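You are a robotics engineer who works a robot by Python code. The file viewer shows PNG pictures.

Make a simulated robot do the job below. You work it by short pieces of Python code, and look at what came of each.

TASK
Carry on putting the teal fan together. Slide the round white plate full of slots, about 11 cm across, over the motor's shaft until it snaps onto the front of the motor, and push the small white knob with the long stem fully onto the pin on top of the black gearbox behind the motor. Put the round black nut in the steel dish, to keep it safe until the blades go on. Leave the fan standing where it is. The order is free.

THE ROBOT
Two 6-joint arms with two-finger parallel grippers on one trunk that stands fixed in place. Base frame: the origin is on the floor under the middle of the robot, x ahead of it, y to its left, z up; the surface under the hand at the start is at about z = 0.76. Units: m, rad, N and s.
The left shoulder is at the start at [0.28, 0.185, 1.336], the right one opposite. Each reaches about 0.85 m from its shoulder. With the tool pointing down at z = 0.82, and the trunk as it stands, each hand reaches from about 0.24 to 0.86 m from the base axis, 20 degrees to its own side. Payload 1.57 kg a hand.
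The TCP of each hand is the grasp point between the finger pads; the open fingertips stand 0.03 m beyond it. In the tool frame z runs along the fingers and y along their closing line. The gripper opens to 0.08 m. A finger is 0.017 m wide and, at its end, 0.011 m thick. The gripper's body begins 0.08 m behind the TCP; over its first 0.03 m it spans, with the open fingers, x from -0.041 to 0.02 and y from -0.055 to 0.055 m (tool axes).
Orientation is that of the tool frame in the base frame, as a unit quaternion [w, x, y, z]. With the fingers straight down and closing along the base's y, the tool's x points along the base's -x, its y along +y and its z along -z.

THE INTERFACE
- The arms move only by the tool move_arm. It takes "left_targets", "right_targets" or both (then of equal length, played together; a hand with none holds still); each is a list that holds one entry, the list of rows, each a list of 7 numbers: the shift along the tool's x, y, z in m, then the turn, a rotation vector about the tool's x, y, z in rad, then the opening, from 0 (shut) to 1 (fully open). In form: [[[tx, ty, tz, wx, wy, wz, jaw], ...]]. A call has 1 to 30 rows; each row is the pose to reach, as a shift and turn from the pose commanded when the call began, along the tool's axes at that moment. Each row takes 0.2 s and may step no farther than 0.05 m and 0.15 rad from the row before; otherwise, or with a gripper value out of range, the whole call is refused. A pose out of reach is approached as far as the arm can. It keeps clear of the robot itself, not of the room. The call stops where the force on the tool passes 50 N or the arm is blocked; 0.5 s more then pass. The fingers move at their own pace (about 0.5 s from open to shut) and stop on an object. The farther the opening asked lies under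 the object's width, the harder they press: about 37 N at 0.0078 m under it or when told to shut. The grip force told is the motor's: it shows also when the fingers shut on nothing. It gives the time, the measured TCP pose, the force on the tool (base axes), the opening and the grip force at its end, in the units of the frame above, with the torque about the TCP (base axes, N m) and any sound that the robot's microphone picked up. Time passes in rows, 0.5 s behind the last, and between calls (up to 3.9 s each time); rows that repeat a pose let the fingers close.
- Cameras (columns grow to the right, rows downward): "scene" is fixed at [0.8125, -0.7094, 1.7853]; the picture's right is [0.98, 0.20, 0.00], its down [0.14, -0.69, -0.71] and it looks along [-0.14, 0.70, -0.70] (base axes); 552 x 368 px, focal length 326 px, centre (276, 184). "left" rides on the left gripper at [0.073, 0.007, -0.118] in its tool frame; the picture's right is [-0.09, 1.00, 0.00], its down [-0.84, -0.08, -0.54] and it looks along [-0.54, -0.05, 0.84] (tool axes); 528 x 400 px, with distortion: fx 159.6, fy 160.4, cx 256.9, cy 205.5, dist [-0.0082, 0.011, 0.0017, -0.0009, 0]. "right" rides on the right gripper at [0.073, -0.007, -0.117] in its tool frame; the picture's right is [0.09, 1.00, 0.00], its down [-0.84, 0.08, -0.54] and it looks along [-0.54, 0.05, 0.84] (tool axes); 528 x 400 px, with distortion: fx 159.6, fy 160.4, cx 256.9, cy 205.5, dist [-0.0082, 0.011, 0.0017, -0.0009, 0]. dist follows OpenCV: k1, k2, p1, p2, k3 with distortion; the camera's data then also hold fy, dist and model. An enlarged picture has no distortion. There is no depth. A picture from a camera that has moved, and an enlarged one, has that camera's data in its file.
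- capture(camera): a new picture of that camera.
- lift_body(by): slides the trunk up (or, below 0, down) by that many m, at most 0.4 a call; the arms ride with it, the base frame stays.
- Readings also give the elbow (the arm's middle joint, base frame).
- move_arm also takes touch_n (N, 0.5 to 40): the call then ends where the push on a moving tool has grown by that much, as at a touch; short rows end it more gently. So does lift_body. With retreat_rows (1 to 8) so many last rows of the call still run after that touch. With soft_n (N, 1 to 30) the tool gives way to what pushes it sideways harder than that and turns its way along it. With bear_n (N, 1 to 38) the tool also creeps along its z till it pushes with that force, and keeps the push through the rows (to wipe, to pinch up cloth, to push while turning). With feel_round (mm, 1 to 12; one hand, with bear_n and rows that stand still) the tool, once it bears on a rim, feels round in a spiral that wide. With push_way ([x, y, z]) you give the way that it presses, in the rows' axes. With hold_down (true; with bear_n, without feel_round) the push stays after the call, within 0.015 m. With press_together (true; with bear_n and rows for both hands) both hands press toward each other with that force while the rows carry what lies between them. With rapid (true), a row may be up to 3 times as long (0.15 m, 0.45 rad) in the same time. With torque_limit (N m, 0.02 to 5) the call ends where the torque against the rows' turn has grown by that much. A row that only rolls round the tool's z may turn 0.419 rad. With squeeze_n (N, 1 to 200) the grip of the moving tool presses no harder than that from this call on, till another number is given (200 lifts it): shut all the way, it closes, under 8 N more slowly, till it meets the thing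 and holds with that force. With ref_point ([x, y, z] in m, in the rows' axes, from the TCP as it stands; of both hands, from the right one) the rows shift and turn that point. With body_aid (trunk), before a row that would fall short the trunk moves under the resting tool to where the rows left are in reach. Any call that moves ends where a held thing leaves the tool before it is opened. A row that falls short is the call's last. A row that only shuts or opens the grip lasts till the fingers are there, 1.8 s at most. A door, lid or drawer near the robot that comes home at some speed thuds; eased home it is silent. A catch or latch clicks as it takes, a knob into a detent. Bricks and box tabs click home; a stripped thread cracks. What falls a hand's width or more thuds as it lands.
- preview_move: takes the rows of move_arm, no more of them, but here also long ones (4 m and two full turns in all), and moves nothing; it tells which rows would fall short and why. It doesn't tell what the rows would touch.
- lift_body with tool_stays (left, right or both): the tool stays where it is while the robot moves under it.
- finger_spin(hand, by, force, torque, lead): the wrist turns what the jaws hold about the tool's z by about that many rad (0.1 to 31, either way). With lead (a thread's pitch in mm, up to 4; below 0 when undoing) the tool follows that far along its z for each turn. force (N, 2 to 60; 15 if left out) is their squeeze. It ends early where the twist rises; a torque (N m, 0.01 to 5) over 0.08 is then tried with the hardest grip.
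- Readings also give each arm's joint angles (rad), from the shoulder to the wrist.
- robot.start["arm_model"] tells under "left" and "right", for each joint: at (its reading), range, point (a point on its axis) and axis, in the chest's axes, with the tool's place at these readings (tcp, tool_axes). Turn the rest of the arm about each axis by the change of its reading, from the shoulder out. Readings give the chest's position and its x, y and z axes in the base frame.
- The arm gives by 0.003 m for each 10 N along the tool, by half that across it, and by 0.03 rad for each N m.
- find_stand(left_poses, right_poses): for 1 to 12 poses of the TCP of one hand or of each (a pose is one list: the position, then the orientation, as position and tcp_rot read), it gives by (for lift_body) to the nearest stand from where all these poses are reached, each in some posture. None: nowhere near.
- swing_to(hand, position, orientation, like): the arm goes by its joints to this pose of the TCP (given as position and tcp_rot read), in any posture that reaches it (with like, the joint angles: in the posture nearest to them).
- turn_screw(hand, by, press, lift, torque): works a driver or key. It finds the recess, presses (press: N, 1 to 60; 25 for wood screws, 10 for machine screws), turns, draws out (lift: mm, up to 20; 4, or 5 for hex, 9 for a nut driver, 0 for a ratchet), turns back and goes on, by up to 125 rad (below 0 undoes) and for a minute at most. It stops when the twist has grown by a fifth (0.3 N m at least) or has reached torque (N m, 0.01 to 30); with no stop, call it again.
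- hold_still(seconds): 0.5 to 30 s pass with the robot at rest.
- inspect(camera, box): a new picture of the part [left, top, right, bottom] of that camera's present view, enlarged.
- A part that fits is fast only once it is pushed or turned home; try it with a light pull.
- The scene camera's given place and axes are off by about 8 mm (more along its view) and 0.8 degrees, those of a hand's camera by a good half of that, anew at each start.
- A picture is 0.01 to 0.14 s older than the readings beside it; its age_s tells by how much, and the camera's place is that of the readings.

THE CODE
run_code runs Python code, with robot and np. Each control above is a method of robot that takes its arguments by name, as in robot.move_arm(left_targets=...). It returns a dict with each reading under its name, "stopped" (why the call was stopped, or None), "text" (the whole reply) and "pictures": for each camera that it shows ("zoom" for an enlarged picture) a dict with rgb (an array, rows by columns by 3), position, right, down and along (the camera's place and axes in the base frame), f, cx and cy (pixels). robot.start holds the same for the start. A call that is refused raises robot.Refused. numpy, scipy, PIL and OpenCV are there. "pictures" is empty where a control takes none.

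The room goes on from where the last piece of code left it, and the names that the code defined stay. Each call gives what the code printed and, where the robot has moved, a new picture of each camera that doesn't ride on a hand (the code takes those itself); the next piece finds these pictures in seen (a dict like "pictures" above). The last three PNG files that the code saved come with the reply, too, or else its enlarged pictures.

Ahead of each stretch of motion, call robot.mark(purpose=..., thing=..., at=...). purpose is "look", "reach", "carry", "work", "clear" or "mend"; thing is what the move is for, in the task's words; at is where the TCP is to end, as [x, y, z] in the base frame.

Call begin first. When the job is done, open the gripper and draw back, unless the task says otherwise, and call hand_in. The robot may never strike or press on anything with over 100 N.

Request:
begin()

```text
The code runs in /workdir/runs/start0.
clock: 0.0
left_position: [0.5976, 0.176, 1.3836]
left_tcp_rot: [0.0, 0.0, 1.0, -0.001]
left_wrist_force: [-0.1, 0.2, -0.3]
left_wrist_torque: [0.02, 0.0, 0.01]
left_width: 0.0798
left_grip_force: 0.0
left_joint angles: [-0.03, -0.017, 0.0, 1.901, 0.0, 1.258, 0.03]
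left_elbow: [0.3109, 0.1842, 1.6649]
right_position: [0.5768, -0.2571, 1.4253]
right_tcp_rot: [0.0, 0.001, 1.0, 0.0]
right_wrist_force: [0.2, -0.3, -0.5]
right_wrist_torque: [0.02, 0.03, 0.01]
right_width: 0.0801
right_grip_force: 0.1
right_joint angles: [0.236, -0.068, 0.0, 1.813, 0.0, 1.396, -0.236]
right_elbow: [0.2936, -0.1868, 1.6632]
trunk travel left (down, up): [-0.931, 0.059]
chest position: [0.279, -0.0002, 1.3374]
chest axes: [[1.0, 0.0, -0.0001], [0.0, 1.0, 0.0], [0.0001, 0.0, 1.0]]
at 0 s; pictures: scene
```

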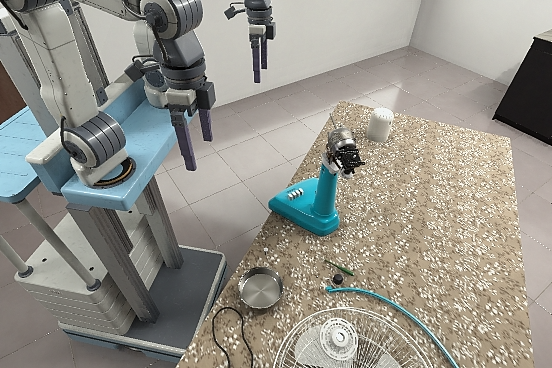

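```python
from PIL import Image
import json
print(robot.start.keys())
print(robot.start['arm_model'])
def save(p,name,scale=1):
    im=Image.fromarray(p['rgb'].astype(np.uint8))
    if scale!=1: im=im.resize((int(im.width*scale),int(im.height*scale)),Image.LANCZOS)
    im.save(name)
def info(p): return {k:v for k,v in p.items() if k!='rgb'}
s=robot.capture(camera='scene')['pictures']['scene']; print(info(s)); save(s,'s.png',2)
l=robot.capture(camera='left')['pictures']['left']; print(info(l)); save(l,'l.png',2)
r=robot.capture(camera='right')['pictures']['right']; print(info(r)); save(r,'r.png',2)
```

```text
dict_keys(['stopped', 'text', 'clock', 'left_position', 'left_tcp_rot', 'left_wrist_force', 'left_wrist_torque', 'left_width', 'left_grip_force', 'left_joint angles', 'left_elbow', 'right_position', 'right_tcp_rot', 'right_wrist_force', 'right_wrist_torque', 'right_width', 'right_grip_force', 'right_joint angles', 'right_elbow', 'trunk travel left (down, up)', 'chest position', 'chest axes', 'pictures', 'arm_model'])
{'left': {'at': [-0.0295, -0.01763, 0.0, 1.90119, 0.0, 1.25786, 0.02932], 'range': [[-1.95477, 1.95477], [-0.31416, 2.70526], [0.0, 0.0], [0.03491, 2.56563], [-2.86234, 2.86234], [-2.00713, 2.00713], [-3.00197, 3.00197]], 'point': [[-0.0001, 0.185, -0.0999], [-0.0001, 0.185, 0.0001], [-0.0018, 0.1851, 0.0987], [0.0296, 0.1841, 0.3293], [0.1292, 0.1812, 0.3344], [0.3176, 0.1756, 0.2734], [0.3176, 0.1756, 0.2034]], 'axis': [[-0.0001, 0.0, 1.0], [0.0295, 0.9996, 0.0], [0.0, 0.0, 0.0], [0.0295, 0.9996, 0.0], [-0.9511, 0.0281, 0.3076], [0.0295, 0.9996, 0.0], [-0.0002, 0.0, 1.0]], 'slides': [False, False, False, False, False, False, False], 'tcp': [0.3177, 0.1756, 0.0484], 'tool_axes': [[-1.0, 0.0001, -0.0002], [0.0001, 1.0, 0.0], [0.0002, 0.0, -1.0]]}, 'right':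 {'at': [0.23632, -0.06824, 0.0, 1.81392, 0.0, 1.39626, -0.23632], 'range': [[-1.95477, 1.95477], [-0.31416, 2.70526], [0.0, 0.0], [0.03491, 2.56563], [-2.86234, 2.86234], [-2.00713, 2.00713], [-3.00197, 3.00197]], 'point': [[-0.0001, -0.185, -0.0999], [-0.0001, -0.185, 0.0001], [-0.0066, -0.1834, 0.0985], [0.0125, -0.188, 0.3304], [0.1078, -0.211, 0.3491], [0.2975, -0.2566, 0.3147], [0.2975, -0.2566, 0.2447]], 'axis': [[0.0001, 0.0, -1.0], [0.2341, 0.9722, 0.0], [0.0, 0.0, 0.0], [0.2341, 0.9722, 0.0], [0.9574, -0.2305, -0.1738], [0.2341, 0.9722, 0.0], [-0.0002, 0.0, -1.0]], 'slides': [False, False, False, False, False, False, False], 'tcp': [0.2974, -0.2567, 0.0897], 'tool_axes': [[-1.0, -0.0001, 0.0002], [-0.0001, 1.0, 0.0], [-0.0002, 0.0, -1.0]]}}
{'position': array([ 0.8125, -0.7094,  1.7853]), 'right': array([0.9808, 0.1951, 0.    ]), 'down': array([ 0.1374, -0.6907, -0.7099]), 'along': array([-0.1385,  0.6963, -0.7043]), 'f': 326.0, 'cx': 276.0, 'cy': 184.0, 'age_s': 0.064}
{'position': array([0.5248, 0.1836, 1.5008]), 'right': array([9.260e-02, 9.957e-01, 2.000e-04]), 'down': array([ 0.8379, -0.078 ,  0.5404]), 'along': array([ 0.5381, -0.0498, -0.8414]), 'f': 159.6, 'cx': 256.9, 'cy': 205.5, 'fy': 160.4, 'dist': array([-0.0082,  0.011 ,  0.0017, -0.0009,  0.    ]), 'model': 'radial', 'age_s': 0.038}
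{'position': array([ 0.5033, -0.2621,  1.5422]), 'right': array([-9.240e-02,  9.957e-01,  5.000e-04]), 'down': array([0.8383, 0.0774, 0.5398]), 'along': array([ 0.5374,  0.0504, -0.8418]), 'f': 159.6, 'cx': 256.9, 'cy': 205.5, 'fy': 160.4, 'dist': array([-0.0082,  0.011 ,  0.0017, -0.0009,  0.    ]), 'model': 'radial', 'age_s': 0.046}
at 0 s; pictures: s.png, l.png, r.png
```

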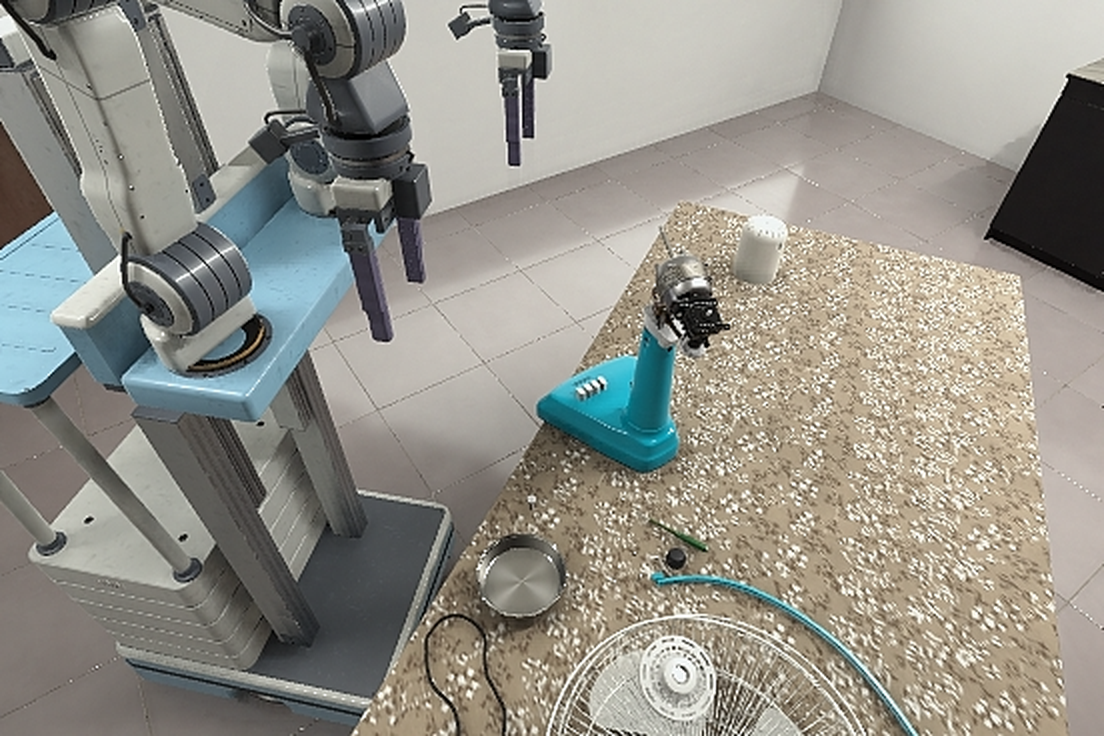

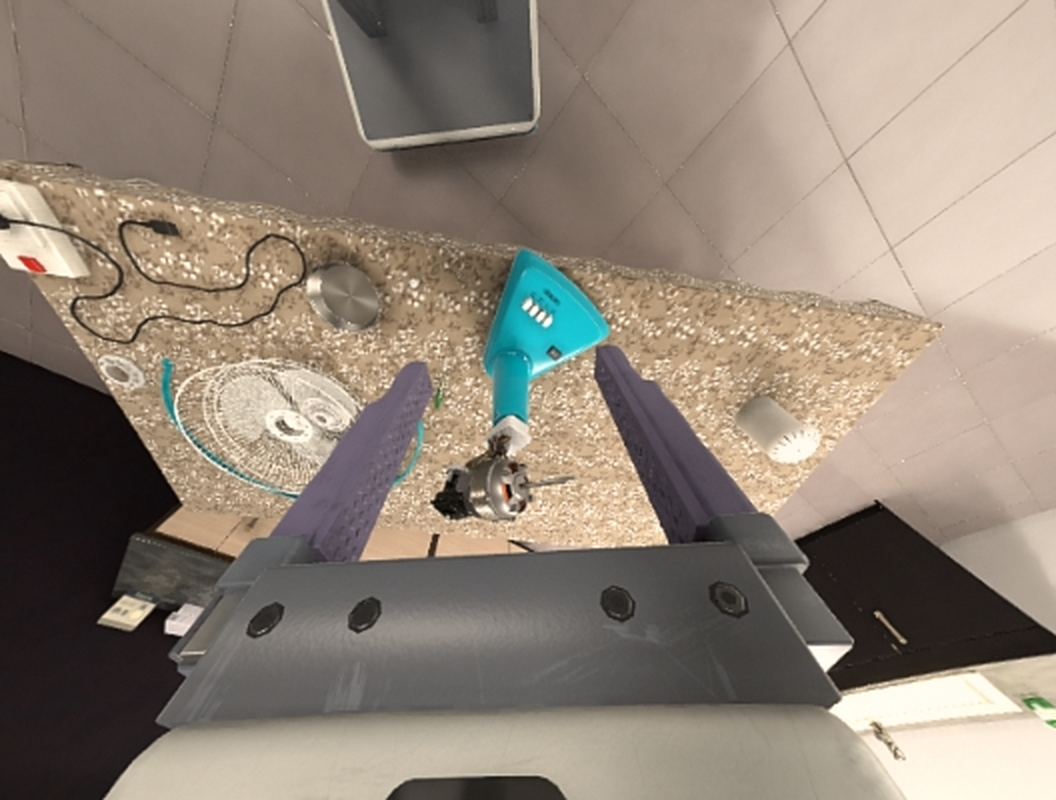

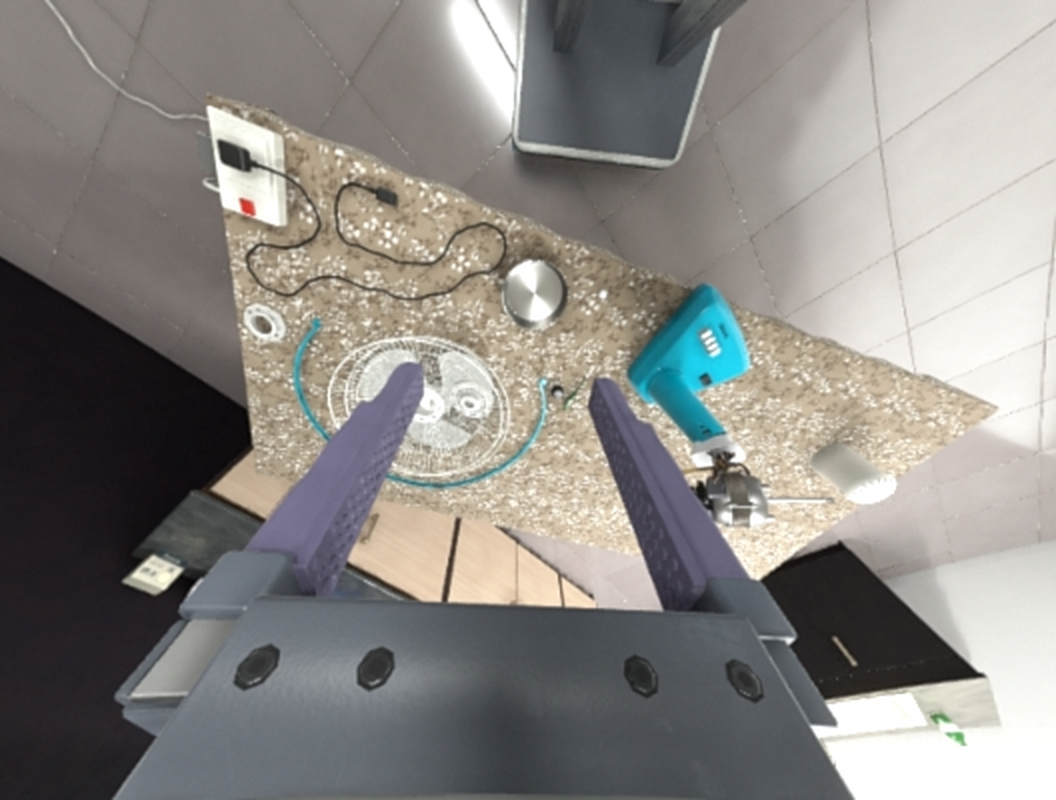

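```python
def zoom(cam,box,name=None):
    p=robot.inspect(camera=cam,box=box)['pictures']['zoom']
    if name: save(p,name)
    return p
z1=zoom('scene',[310,105,380,185],'z1.png'); print(info(z1),z1['rgb'].shape)
z2=zoom('scene',[290,290,400,368],'z2.png'); print(info(z2))
z3=zoom('scene',[240,230,370,310],'z3.png'); print(info(z3))
```

```text
{'position': array([ 0.8125, -0.7094,  1.7853]), 'right': array([0.9808, 0.1951, 0.    ]), 'down': array([ 0.1374, -0.6907, -0.7099]), 'along': array([-0.1385,  0.6963, -0.7043]), 'f': 1499.5, 'cx': -41.4, 'cy': 363.4, 'age_s': 0.064} (368, 552, 3)
{'position': array([ 0.8125, -0.7094,  1.7853]), 'right': array([0.9808, 0.1951, 0.    ]), 'down': array([ 0.1374, -0.6907, -0.7099]), 'along': array([-0.1385,  0.6963, -0.7043]), 'f': 1537.9, 'cx': -49.5, 'cy': -500.1, 'age_s': 0.064}
{'position': array([ 0.8125, -0.7094,  1.7853]), 'right': array([0.9808, 0.1951, 0.    ]), 'down': array([ 0.1374, -0.6907, -0.7099]), 'along': array([-0.1385,  0.6963, -0.7043]), 'f': 1384.1, 'cx': 152.9, 'cy': -181.2, 'age_s': 0.064}
at 0 s; pictures: z1.png, z2.png, z3.png
```

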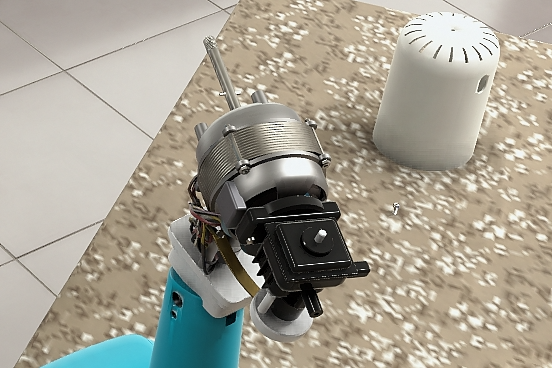

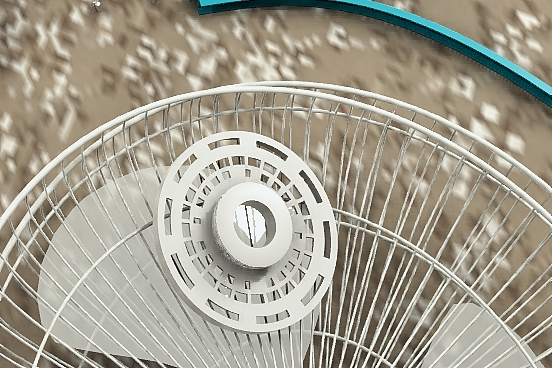

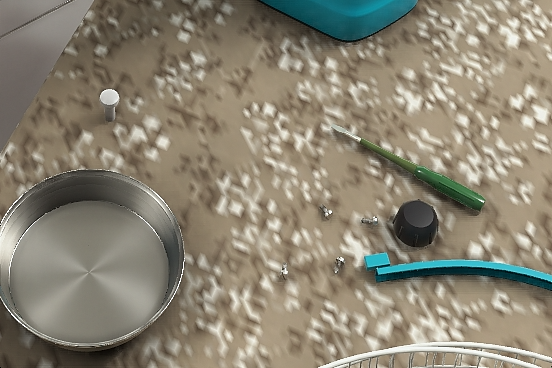

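```python
def zoomc(cam,c,w,name=None,scale=2):
    h=w*(368/552 if cam=='scene' else 400/528)
    p=robot.inspect(camera=cam,box=[int(round(c[0]-w/2)),int(round(c[1]-h/2)),int(round(c[0]+w/2)),int(round(c[1]+h/2))])['pictures']['zoom']
    if name: save(p,name,scale)
    return p
sm=zoomc('scene',(343,143),92,'a.png')
lm=zoomc('left',(252,240),88,'b.png')
rm=zoomc('right',(380,247),100,'c.png')
for p in (sm,lm,rm): print(info(p),p['rgb'].shape)
```

```text
{'position': array([ 0.8125, -0.7094,  1.7853]), 'right': array([0.9808, 0.1951, 0.    ]), 'down': array([ 0.1374, -0.6907, -0.7099]), 'along': array([-0.1385,  0.6963, -0.7043]), 'f': 1934.8, 'cx': -121.7, 'cy': 427.4, 'age_s': 0.064} (368, 552, 3)
{'position': array([0.5248, 0.1836, 1.5008]), 'right': array([9.260e-02, 9.957e-01, 2.000e-04]), 'down': array([ 0.8379, -0.078 ,  0.5404]), 'along': array([ 0.5381, -0.0498, -0.8414]), 'f': 956.8, 'cx': 293.2, 'cy': -6.1, 'age_s': 0.038} (399, 528, 3)
{'position': array([ 0.5033, -0.2621,  1.5422]), 'right': array([-9.240e-02,  9.957e-01,  5.000e-04]), 'down': array([0.8383, 0.0774, 0.5398]), 'along': array([ 0.5374,  0.0504, -0.8418]), 'f': 839.5, 'cx': -382.7, 'cy': -16.5, 'age_s': 0.046} (399, 528, 3)
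at 0 s; pictures: a.png, b.png, c.png
```

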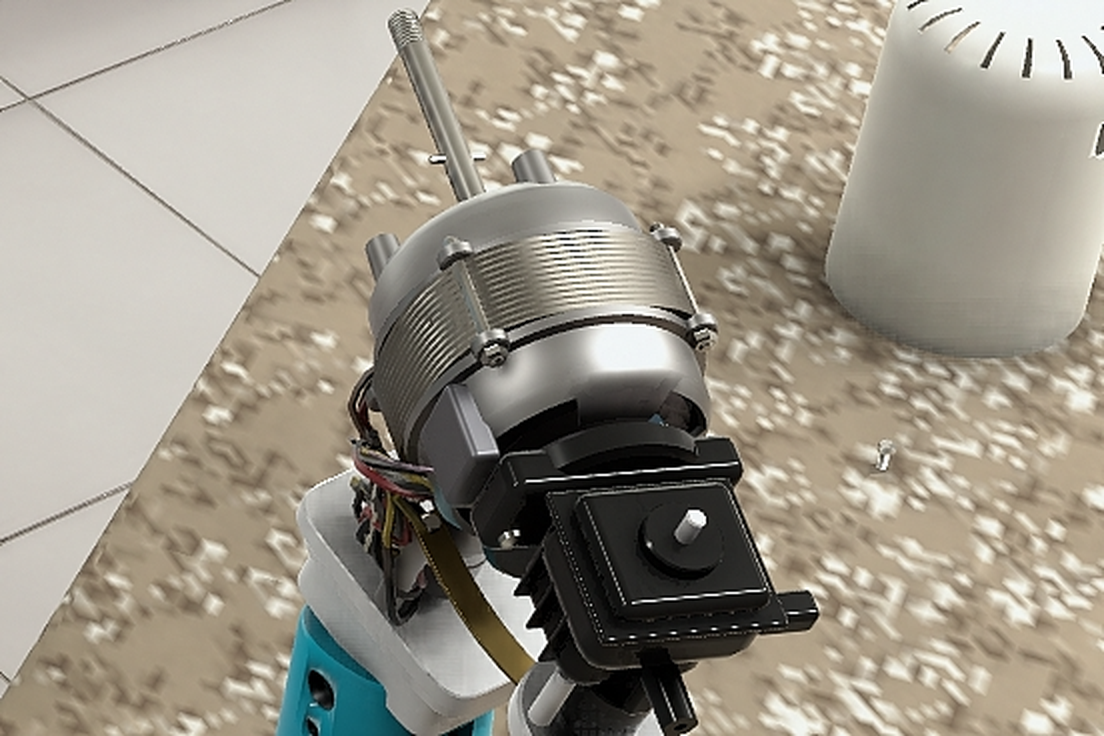

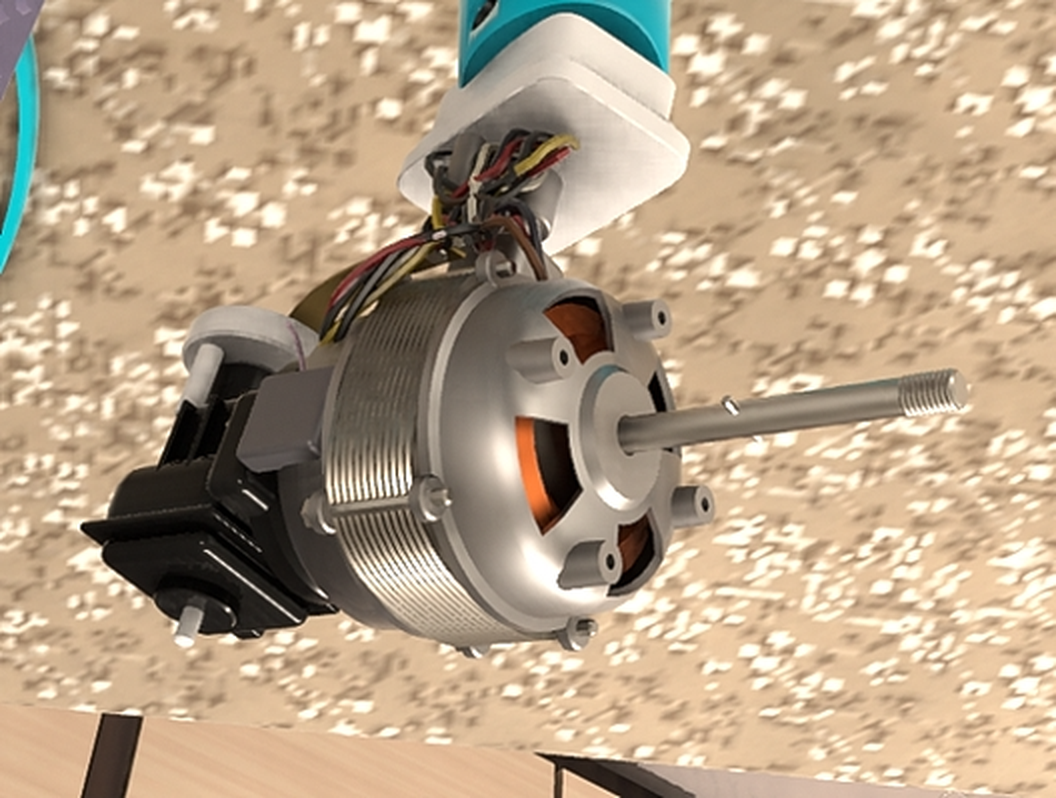

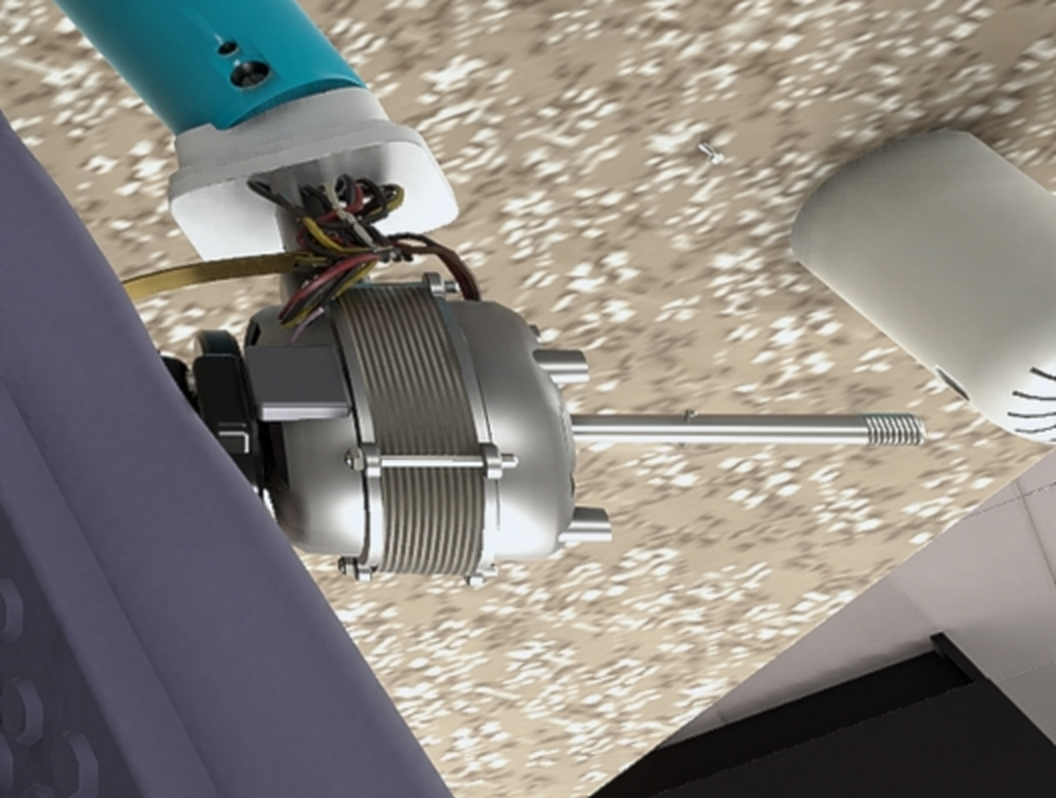

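```python
import cv2
from scipy.spatial.transform import Rotation as Rot
def ray(p,u,v,scale=1):
    u=(u+0.5)/scale-0.5; v=(v+0.5)/scale-0.5
    fy=p.get('fy',p['f'])
    if p.get('dist') is not None:
        K=np.array([[p['f'],0,p['cx']],[0,fy,p['cy']],[0,0,1]])
        x,y=cv2.undistortPoints(np.array([[[u,v]]],float),K,np.array(p['dist']))[0,0]
    else:
        x=(u-p['cx'])/p['f']; y=(v-p['cy'])/fy
    d=x*np.array(p['right'])+y*np.array(p['down'])+np.array(p['along'])
    return np.array(p['position'],float),d/np.linalg.norm(d)
def tri(*rays):
    A=np.zeros((3,3));b=np.zeros(3)
    for o,d in rays:
        M=np.eye(3)-np.outer(d,d);A+=M;b+=M@o
    X=np.linalg.solve(A,b)
    return X,[round(float(np.linalg.norm(np.cross(X-o,d))),4) for o,d in rays]
def onz(r,z):
    o,d=r; return o+d*(z-o[2])/d[2]
def proj(p,X,scale=1):
    v=np.array(X)-p['position']; z=v@p['along']
    x=v@p['right']/z;y=v@p['down']/z
    if p.get('dist') is not None:
        k1,k2,p1,p2,k3=p['dist'];r2=x*x+y*y;k=1+k1*r2+k2*r2*r2
        x,y=x*k+2*p1*x*y+p2*(r2+2*x*x),y*k+p1*(r2+2*y*y)+2*p2*x*y
    return (np.array([p['cx']+p['f']*x,p['cy']+p.get('fy',p['f'])*y])+0.5)*scale-0.5
np.set_printoptions(precision=4,suppress=True)
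print('tip',tri(ray(sm,403,15,2),ray(lm,962,390,2),ray(rm,922,430,2)))
print('crosspin',tri(ray(sm,457,158,2),ray(lm,743,420,2),ray(rm,692,430,2)))
print('shaftbase',tri(ray(lm,627,435,2),ray(rm,565,428,2)))
print('pin top',tri(ray(sm,695,519,2),ray(lm,184,640,2)))
print('pin base',tri(ray(sm,683,538,2),ray(lm,195,603,2)))
print('post A top-near',tri(ray(lm,611,562,2),ray(rm,610,525,2),ray(sm,528,156,2)))
print('post B',tri(ray(lm,564,357,2),ray(rm,587,367,2),ray(sm,381,241,2)))
lp=zoomc('left',(160,205),88,'a.png')
rp=zoomc('right',(236,200),88,'b.png')
sp=zoomc('scene',(339,337),92,'c.png')
```

```text
tip (array([0.8125, 0.2312, 1.2119]), [0.0139, 0.0039, 0.0107])
crosspin (array([0.8322, 0.1864, 1.1976]), [0.0138, 0.0034, 0.0111])
shaftbase (array([0.8438, 0.1634, 1.1963]), [0.0041, 0.0041])
pin top (array([0.8986, 0.0462, 1.1874]), [0.0066, 0.0066])
pin base (array([0.8966, 0.0482, 1.1788]), [0.0059, 0.0059])
post A top-near (array([0.8493, 0.1557, 1.2202]), [0.0032, 0.0105, 0.0128])
post B (array([0.8152, 0.1491, 1.193 ]), [0.0027, 0.0108, 0.0126])
at 0 s; pictures: a.png, b.png, c.png
```

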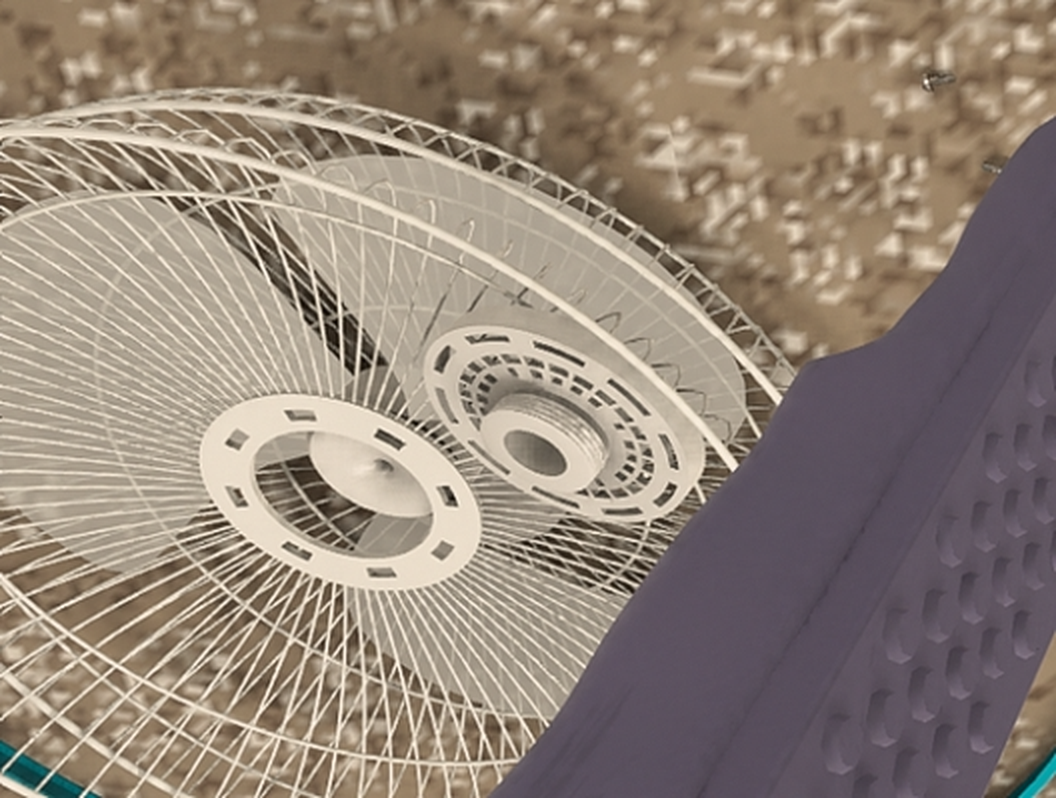

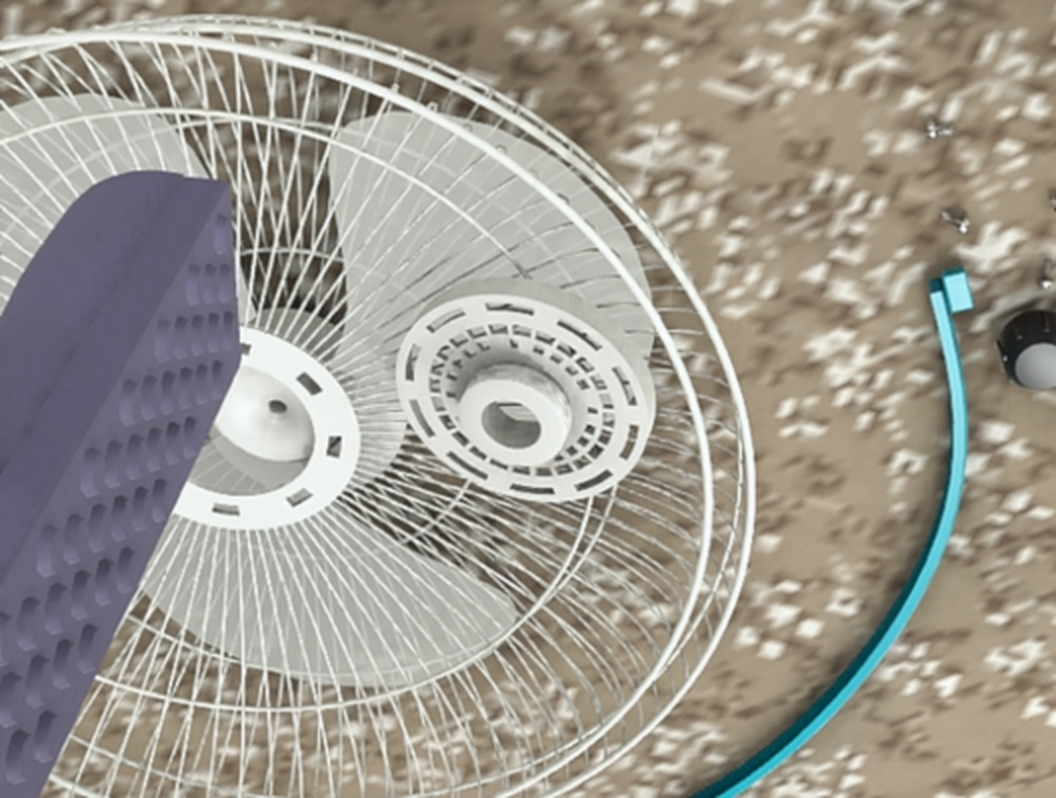

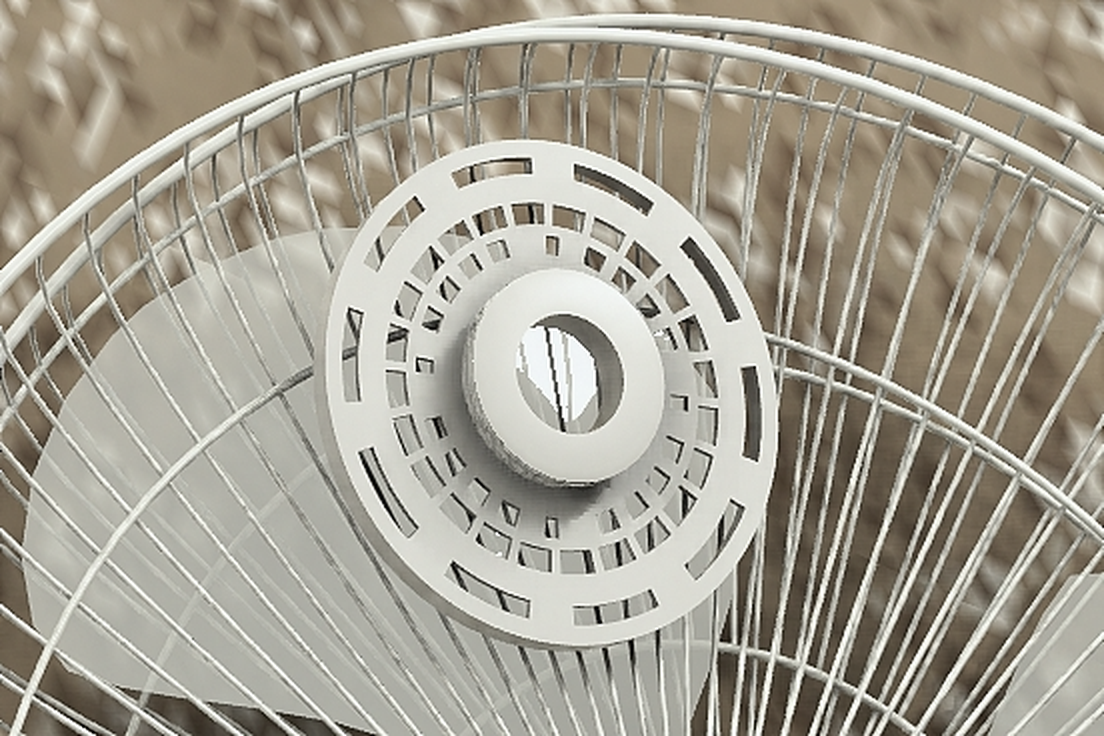

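```python
print('hub top',tri(ray(lp,535,453,2),ray(rp,511,425,2),ray(sp,570,374,2)))
print('plate ctr',tri(ray(lp,560,425,2),ray(rp,522,397,2),ray(sp,553,393,2)))
print('guard ctr',tri(ray(lp,341,491,2),ray(rp,237,427,2)))
lk=zoomc('left',(200,148),88)
rk=zoomc('right',(290,168),88)
sk=zoomc('scene',(268,268),92)
save(lk,'a.png',2);save(rk,'b.png',2);save(sk,'c.png',2)
for nm,uv in dict(b1=(538,412),b2=(645,470),b3=(678,455),b4=(680,430)).items(): print(nm,onz(ray(s,*uv,2),0.76))
for nm,uv in dict(b1=(523,250),b2=(610,330),b3=(484,365),b4=(525,382)).items(): print(nm,onz(ray(l,*uv,2),0.78))
```

```text
hub top (array([ 0.9265, -0.3358,  0.8465]), [0.0048, 0.0094, 0.006])
plate ctr (array([ 0.9246, -0.3337,  0.8276]), [0.0042, 0.0085, 0.0057])
guard ctr (array([ 0.9679, -0.4627,  0.8039]), [0.0073, 0.0073])
b1 [0.6063 0.1716 0.76  ]
b2 [0.8402 0.0663 0.76  ]
b3 [0.9005 0.1152 0.76  ]
b4 [0.9006 0.1804 0.76  ]
b1 [0.6006 0.1946 0.78  ]
b2 [0.7842 0.382  0.78  ]
b3 [0.8443 0.0794 0.78  ]
b4 [0.9002 0.1761 0.78  ]
at 0 s; pictures: a.png, b.png, c.png
```

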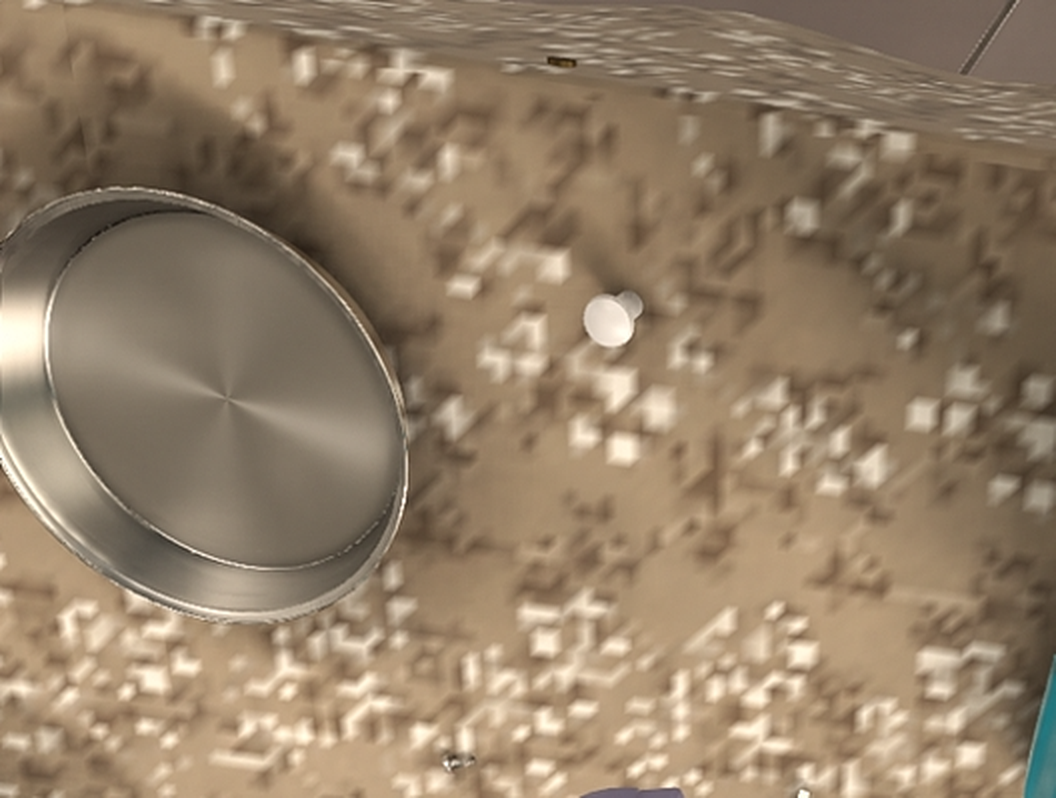

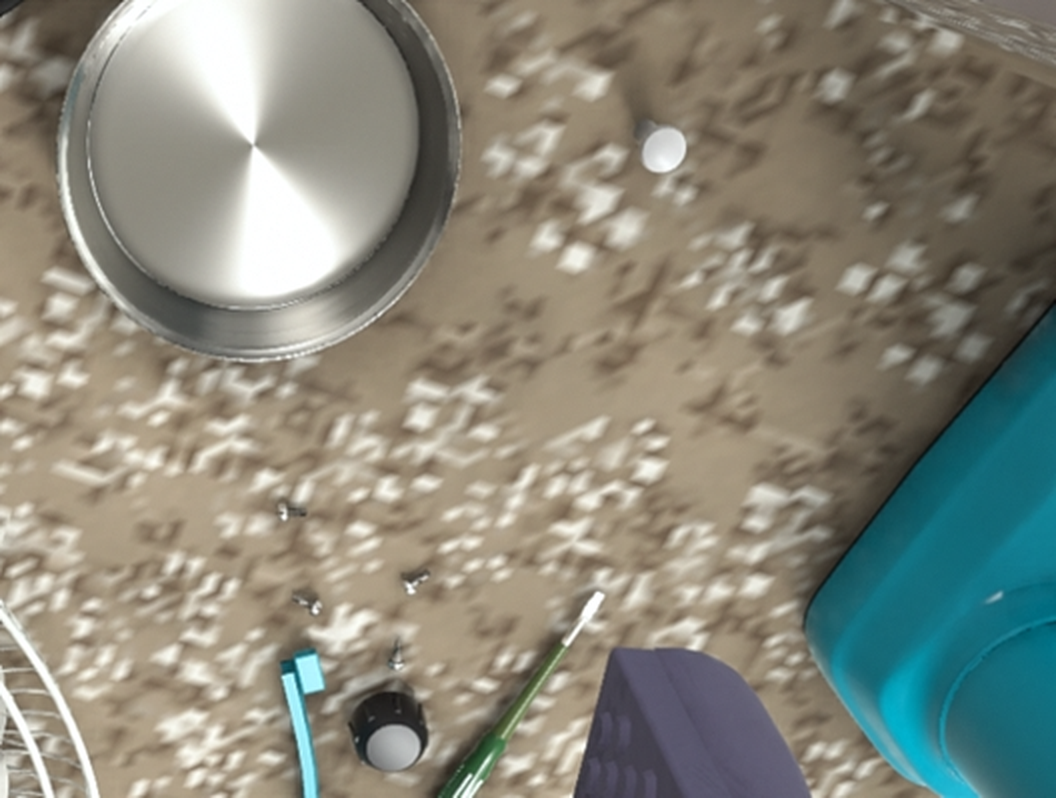

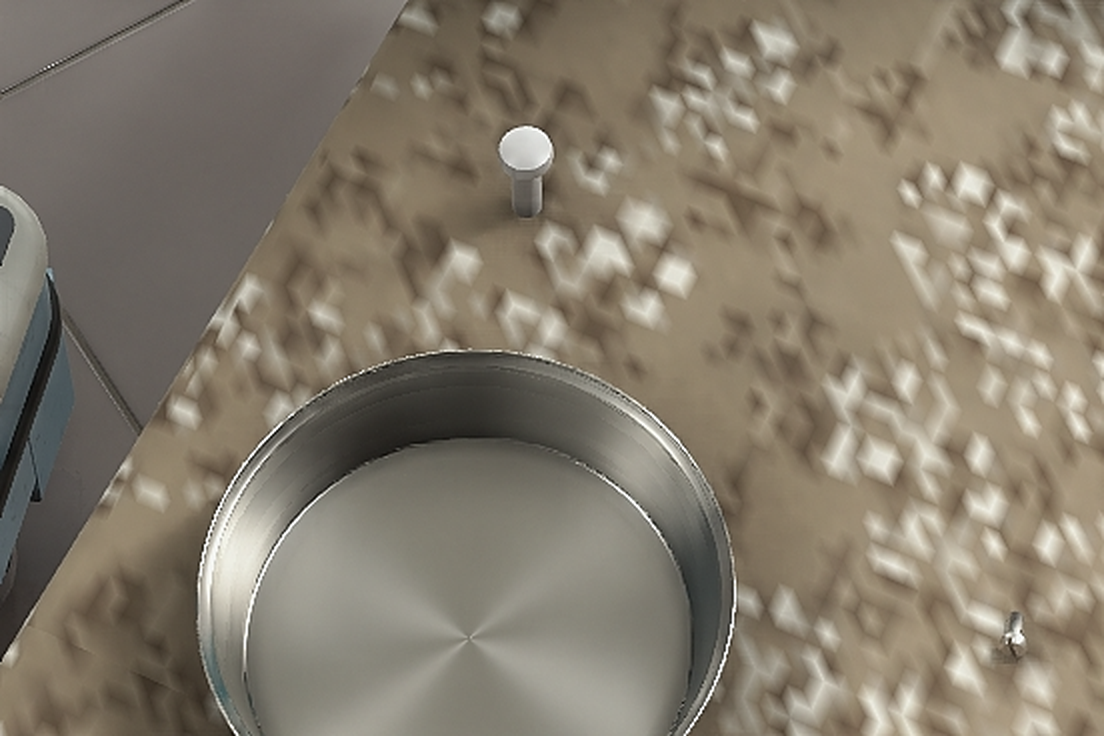

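```python
import time
from scipy.optimize import least_squares
CAL={'scene':np.zeros(6),'left':np.zeros(6),'right':np.zeros(6)}
def nomR(p):
    M=np.array([p['right'],p['down'],p['along']]).T
    U,_,Vt=np.linalg.svd(M); return U@Vt
def cor(p,cam=None,cal=None):
    cam=cam or p['cam']
    c=(cal or CAL)[cam]; R=nomR(p); q=dict(p)
    q['position']=np.array(p['position'])+R@c[:3]
    R2=R@Rot.from_rotvec(c[3:]).as_matrix()
    q['right'],q['down'],q['along']=R2.T
    return q
_zc=zoomc
def zoomc(cam,c,w,name=None,scale=2):
    W,H=(552,368) if cam=='scene' else (528,400)
    h=w*H/W
    c=(min(max(c[0],w/2),W-w/2),min(max(c[1],h/2),H-h/2))
    p=_zc(cam,c,w,name,scale); p['cam']=cam; return p
def cap(cam,name=None,scale=2):
    p=robot.capture(camera=cam)['pictures'][cam]; p['cam']=cam
    if name: save(p,name,scale)
    return p
for p in (s,sm,sp,sk): p['cam']='scene'
for p in (l,lm,lp,lk): p['cam']='left'
for p in (r,rm,rp,rk): p['cam']='right'
def projN(p,X):
    v=X-p['position']; z=v@p['along']
    return p['cx']+p['f']*(v@p['right'])/z, p['cy']+p.get('fy',p['f'])*(v@p['down'])/z, z
X0,X1,Y0,Y1,RES=0.5,1.5,-0.9,1.0,0.001
gx,gy=np.meshgrid(np.arange(X0,X1,RES),np.arange(Y0,Y1,RES),indexing='ij')
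def tiles(cam,box,w):
    W,H=(552,368) if cam=='scene' else (528,400); h=w*H/W
    out=[]
    for v in np.arange(box[1]+h/2,box[3]+h/2-1,h*0.92):
        for u in np.arange(box[0]+w/2,box[2]+w/2-1,w*0.92):
            out.append(zoomc(cam,(u,v),w))
    return out
def ortho(ts,z):
    G=np.stack([gx,gy,np.full_like(gx,z)],-1)
    out=np.zeros(gx.shape+(3,),np.uint8)
    for p in ts:
        u,v,d=projN(cor(p),G); H,W=p['rgb'].shape[:2]
        m=(u>2)&(u<W-3)&(v>2)&(v<H-3)&(d>0)
        im=cv2.remap(p['rgb'].astype(np.uint8),u.astype(np.float32),v.astype(np.float32),cv2.INTER_LINEAR)
        out[m]=im[m]
    return out
t=time.time()
V={}
V['s']=tiles('scene',(200,100,540,368),138)
V['l0']=tiles('left',(50,90,440,260),132)
V['r0']=tiles('right',(130,70,470,280),132)
print(time.time()-t,{k:len(v) for k,v in V.items()})
O={k:ortho(v,0.76) for k,v in V.items()}
for k,n in zip(O,'abc'): Image.fromarray(O[k]).resize((1140,600),Image.LANCZOS).save(n+'.png')
print(time.time()-t)
```

```text
16.41464066505432 {'s': 12, 'l0': 8, 'r0': 9}
20.115523099899292
at 0 s; pictures: a.png, b.png, c.png
```

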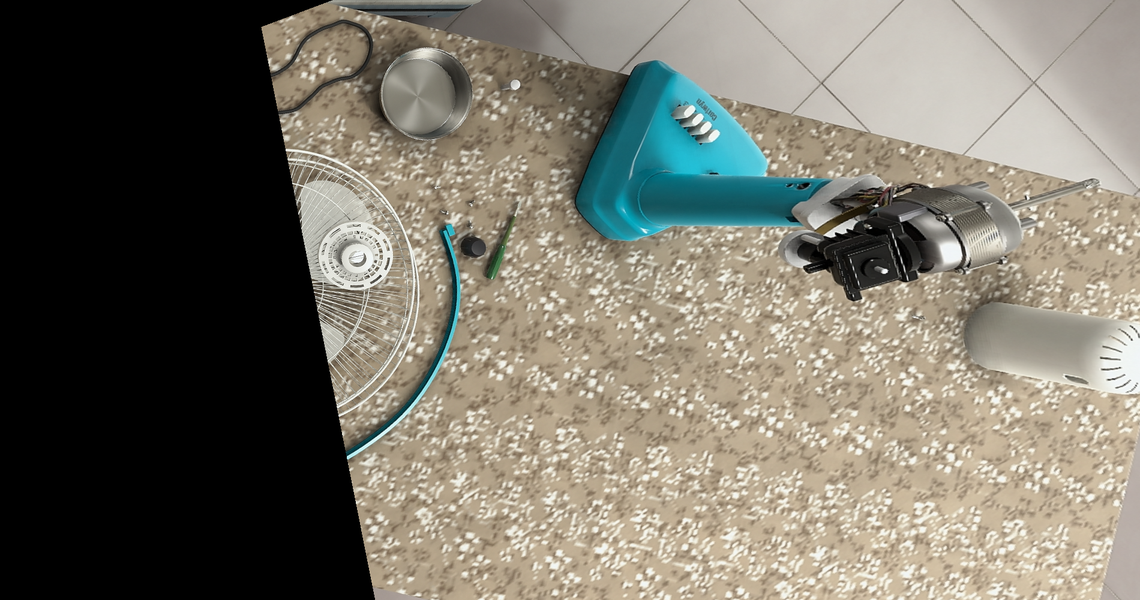

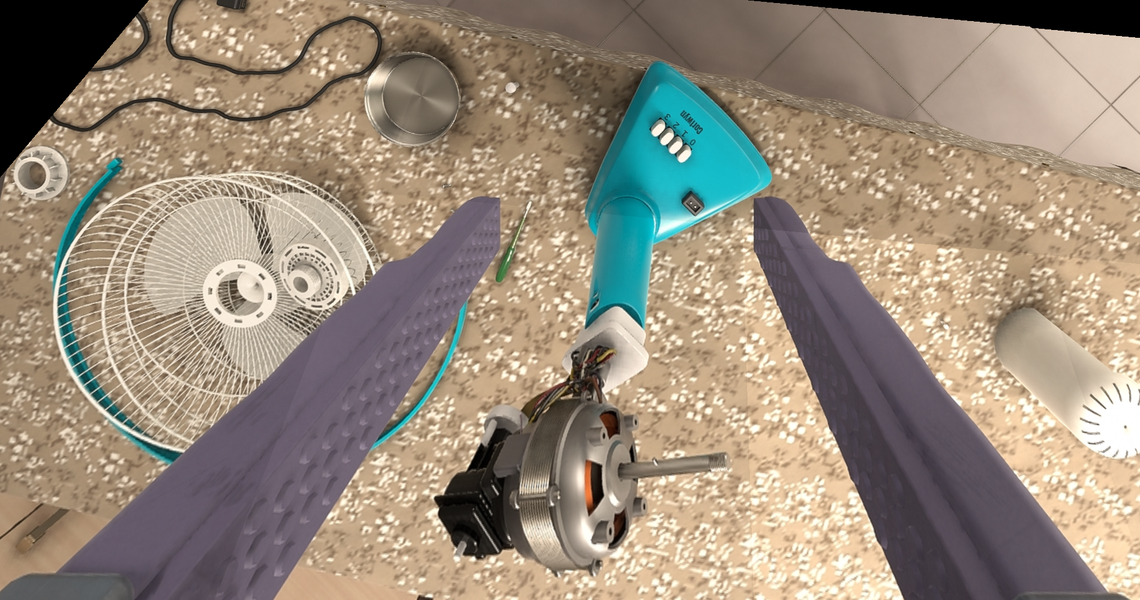

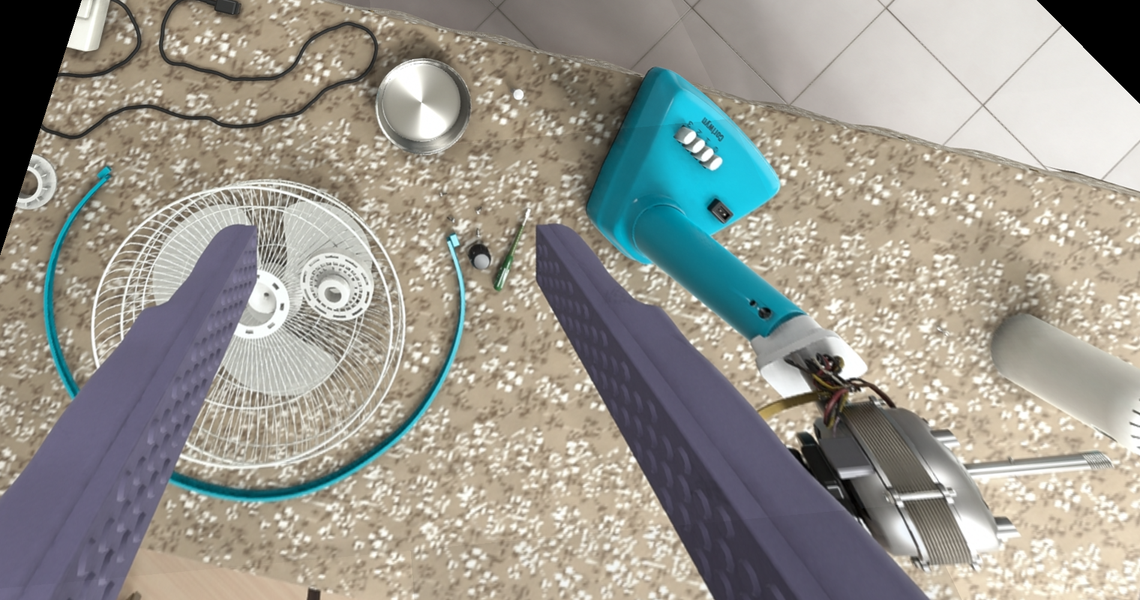

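```python
ZT=0.76
def gray(im,sg=1.2):
    g=cv2.cvtColor(im,cv2.COLOR_RGB2GRAY).astype(np.float32)
    return cv2.GaussianBlur(g,(0,0),sg)-cv2.GaussianBlur(g,(0,0),10)
def camdir(p,X):
    q=cor(p); v=X-q['position']; d=np.stack([v@q['right'],v@q['down'],v@q['along']],-1)
    return d/np.linalg.norm(d,axis=-1,keepdims=True)
def match(a,b,z,hs=24,S=60,step=40,thr=0.8):
    A,B=gray(O[a]),gray(O[b]); ok=O[a].sum(-1)>0; okb=O[b].sum(-1)>0; Pa=[];Pb=[]
    for i in range(hs,A.shape[0]-hs,step):
        for j in range(hs,A.shape[1]-hs,step):
            if not ok[i-hs:i+hs+1,j-hs:j+hs+1].all() or not okb[i,j]: continue
            T=A[i-hs:i+hs+1,j-hs:j+hs+1]
            if T.std()<6: continue
            i0,j0=max(0,i-hs-S),max(0,j-hs-S)
            c=cv2.matchTemplate(B[i0:i+hs+S+1,j0:j+hs+S+1],T,cv2.TM_CCOEFF_NORMED)
            k=np.unravel_index(c.argmax(),c.shape)
            if c[k]<thr or min(k)==0 or k[0]==c.shape[0]-1 or k[1]==c.shape[1]-1: continue
            f=lambda m,o,p_:0.5*(m-p_)/(m-2*o+p_)
            di=f(c[k[0]-1,k[1]],c[k],c[k[0]+1,k[1]]);dj=f(c[k[0],k[1]-1],c[k],c[k[0],k[1]+1])
            Pa.append([X0+i*RES,Y0+j*RES,z]);Pb.append([X0+(i0+k[0]+di+hs)*RES,Y0+(j0+k[1]+dj+hs)*RES,z])
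    Pa=np.array(Pa).reshape(-1,3);Pb=np.array(Pb).reshape(-1,3)
    return (V[a][0],V[b][0],camdir(V[a][0],Pa),camdir(V[b][0],Pb))
M={}
for a,b in (('s','l0'),('s','r0'),('l0','r0')):
    M[a,b]=match(a,b,0.76); print(a,b,len(M[a,b][2]))
def wray(p,d,cal):
    q=cor(p,cal=cal); R=np.array([q['right'],q['down'],q['along']]); return q['position'],d@R
PTS={'tip':[(sm,403,15),(lm,962,390),(rm,922,430)],'cross':[(sm,457,158),(lm,743,420),(rm,692,430)],
 'pintop':[(sm,695,519),(lm,184,640)],'hub':[(lp,535,453),(rp,511,425),(sp,570,374)],
 'dish':[(lk,228,399),(rk,254,146),(sk,469,638)],'knob':[(lk,607,321),(rk,665,150),(sk,526,148)],
 'postA':[(lm,611,562),(rm,610,525),(sm,528,156)],'postB':[(lm,564,357),(rm,587,367),(sm,381,241)]}
def T3(obs,cal=None): return tri(*[ray(cor(p,cal=cal),u,v,2) for p,u,v in obs])
EXTRA=[]
def unpack(x): return {'scene':x[:6],'left':x[6:12],'right':x[12:18]},x[18]
def resid(x,show=False):
    cal,z=unpack(x); R=[]
    for k,(pa,pb,da,db) in M.items():
        if len(da)==0: continue
        oa,wa=wray(pa,da,cal);ob,wb=wray(pb,db,cal)
        e=(oa+wa*((z-oa[2])/wa[:,2])[:,None]-ob-wb*((z-ob[2])/wb[:,2])[:,None])[:,:2]
        if show: print(k,len(e),'median mm',np.median(np.linalg.norm(e,axis=1))*1000)
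        e=e.ravel()/0.0005; e=np.sign(e)*np.sqrt(2*np.log1p(e*e/2)) if ROB else np.sign(e)*np.sqrt(2*(np.sqrt(1+e*e)-1))
        R.append(e*min(1,np.sqrt(20/len(da))))
    for k,obs in PTS.items():
        rs=[ray(cor(p,cal=cal),u,v,2) for p,u,v in obs]; X,e=tri(*rs)
        if show: print(k,X,e)
        for o,d in rs: R.append(np.cross(X-o,d)/0.001)
    for f in EXTRA: R.append(f(cal,show))
    R.append(x[:3]/0.006);R.append(x[3:6]/0.009)
    for o in (6,12): R.append(x[o:o+3]/0.003);R.append(x[o+3:o+6]/0.005)
    R.append([(z-0.76)/0.01])
    return np.concatenate(R)
xs=np.r_[np.zeros(18),0.76]
def solve():
    global xs,CAL,ZT,ROB,sol
    ROB=False; xs=least_squares(resid,xs,x_scale=0.005).x
    ROB=True; sol=least_squares(resid,xs,x_scale=0.005); xs=sol.x
    CAL,ZT=unpack(xs); resid(xs,True); print(CAL,ZT); print('sd',np.sqrt(np.diag(np.linalg.inv(sol.jac.T@sol.jac))))
solve()
sgR=zoomc('scene',(195,145),92,'a.png'); sgL=zoomc('scene',(258,58),92,'b.png')
```

```text
s l0 221
s r0 272
l0 r0 301
('s', 'l0') 221 median mm 0.24360700376726083
('s', 'r0') 272 median mm 0.2841513779945719
('l0', 'r0') 301 median mm 0.25326112145860274
tip [0.8097 0.2315 1.2235] [0.0004, 0.0002, 0.0005]
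cross [0.8293 0.1876 1.2091] [0.0009, 0.0002, 0.001]
pintop [0.8965 0.0506 1.2037] [0.0004, 0.0004]
hub [ 0.9233 -0.3278  0.8614] [0.0001, 0.0005, 0.0004]
dish [ 0.6639 -0.1936  0.7802] [0.0, 0.0003, 0.0003]
knob [ 0.647  -0.0422  0.7988] [0.0003, 0.0003, 0.0003]
postA [0.8465 0.1576 1.2308] [0.0002, 0.0004, 0.0003]
postB [0.8123 0.1506 1.2045] [0.0002, 0.0005, 0.0004]
{'scene': array([-0.003 , -0.0067, -0.0081,  0.0124,  0.0066, -0.002 ]), 'left': array([-0.0007,  0.002 ,  0.    , -0.0071, -0.0028, -0.0037]), 'right': array([ 0.0014, -0.0031,  0.0033,  0.0002,  0.0064,  0.0008])} 0.768451094115365
sd [0.0029 0.0025 0.0042 0.0006 0.0022 0.0021 0.0026 0.0022 0.002  0.0005
 0.0017 0.0025 0.0022 0.002  0.002  0.0006 0.0017 0.0025 0.0046]
at 0 s; pictures: a.png, b.png
```

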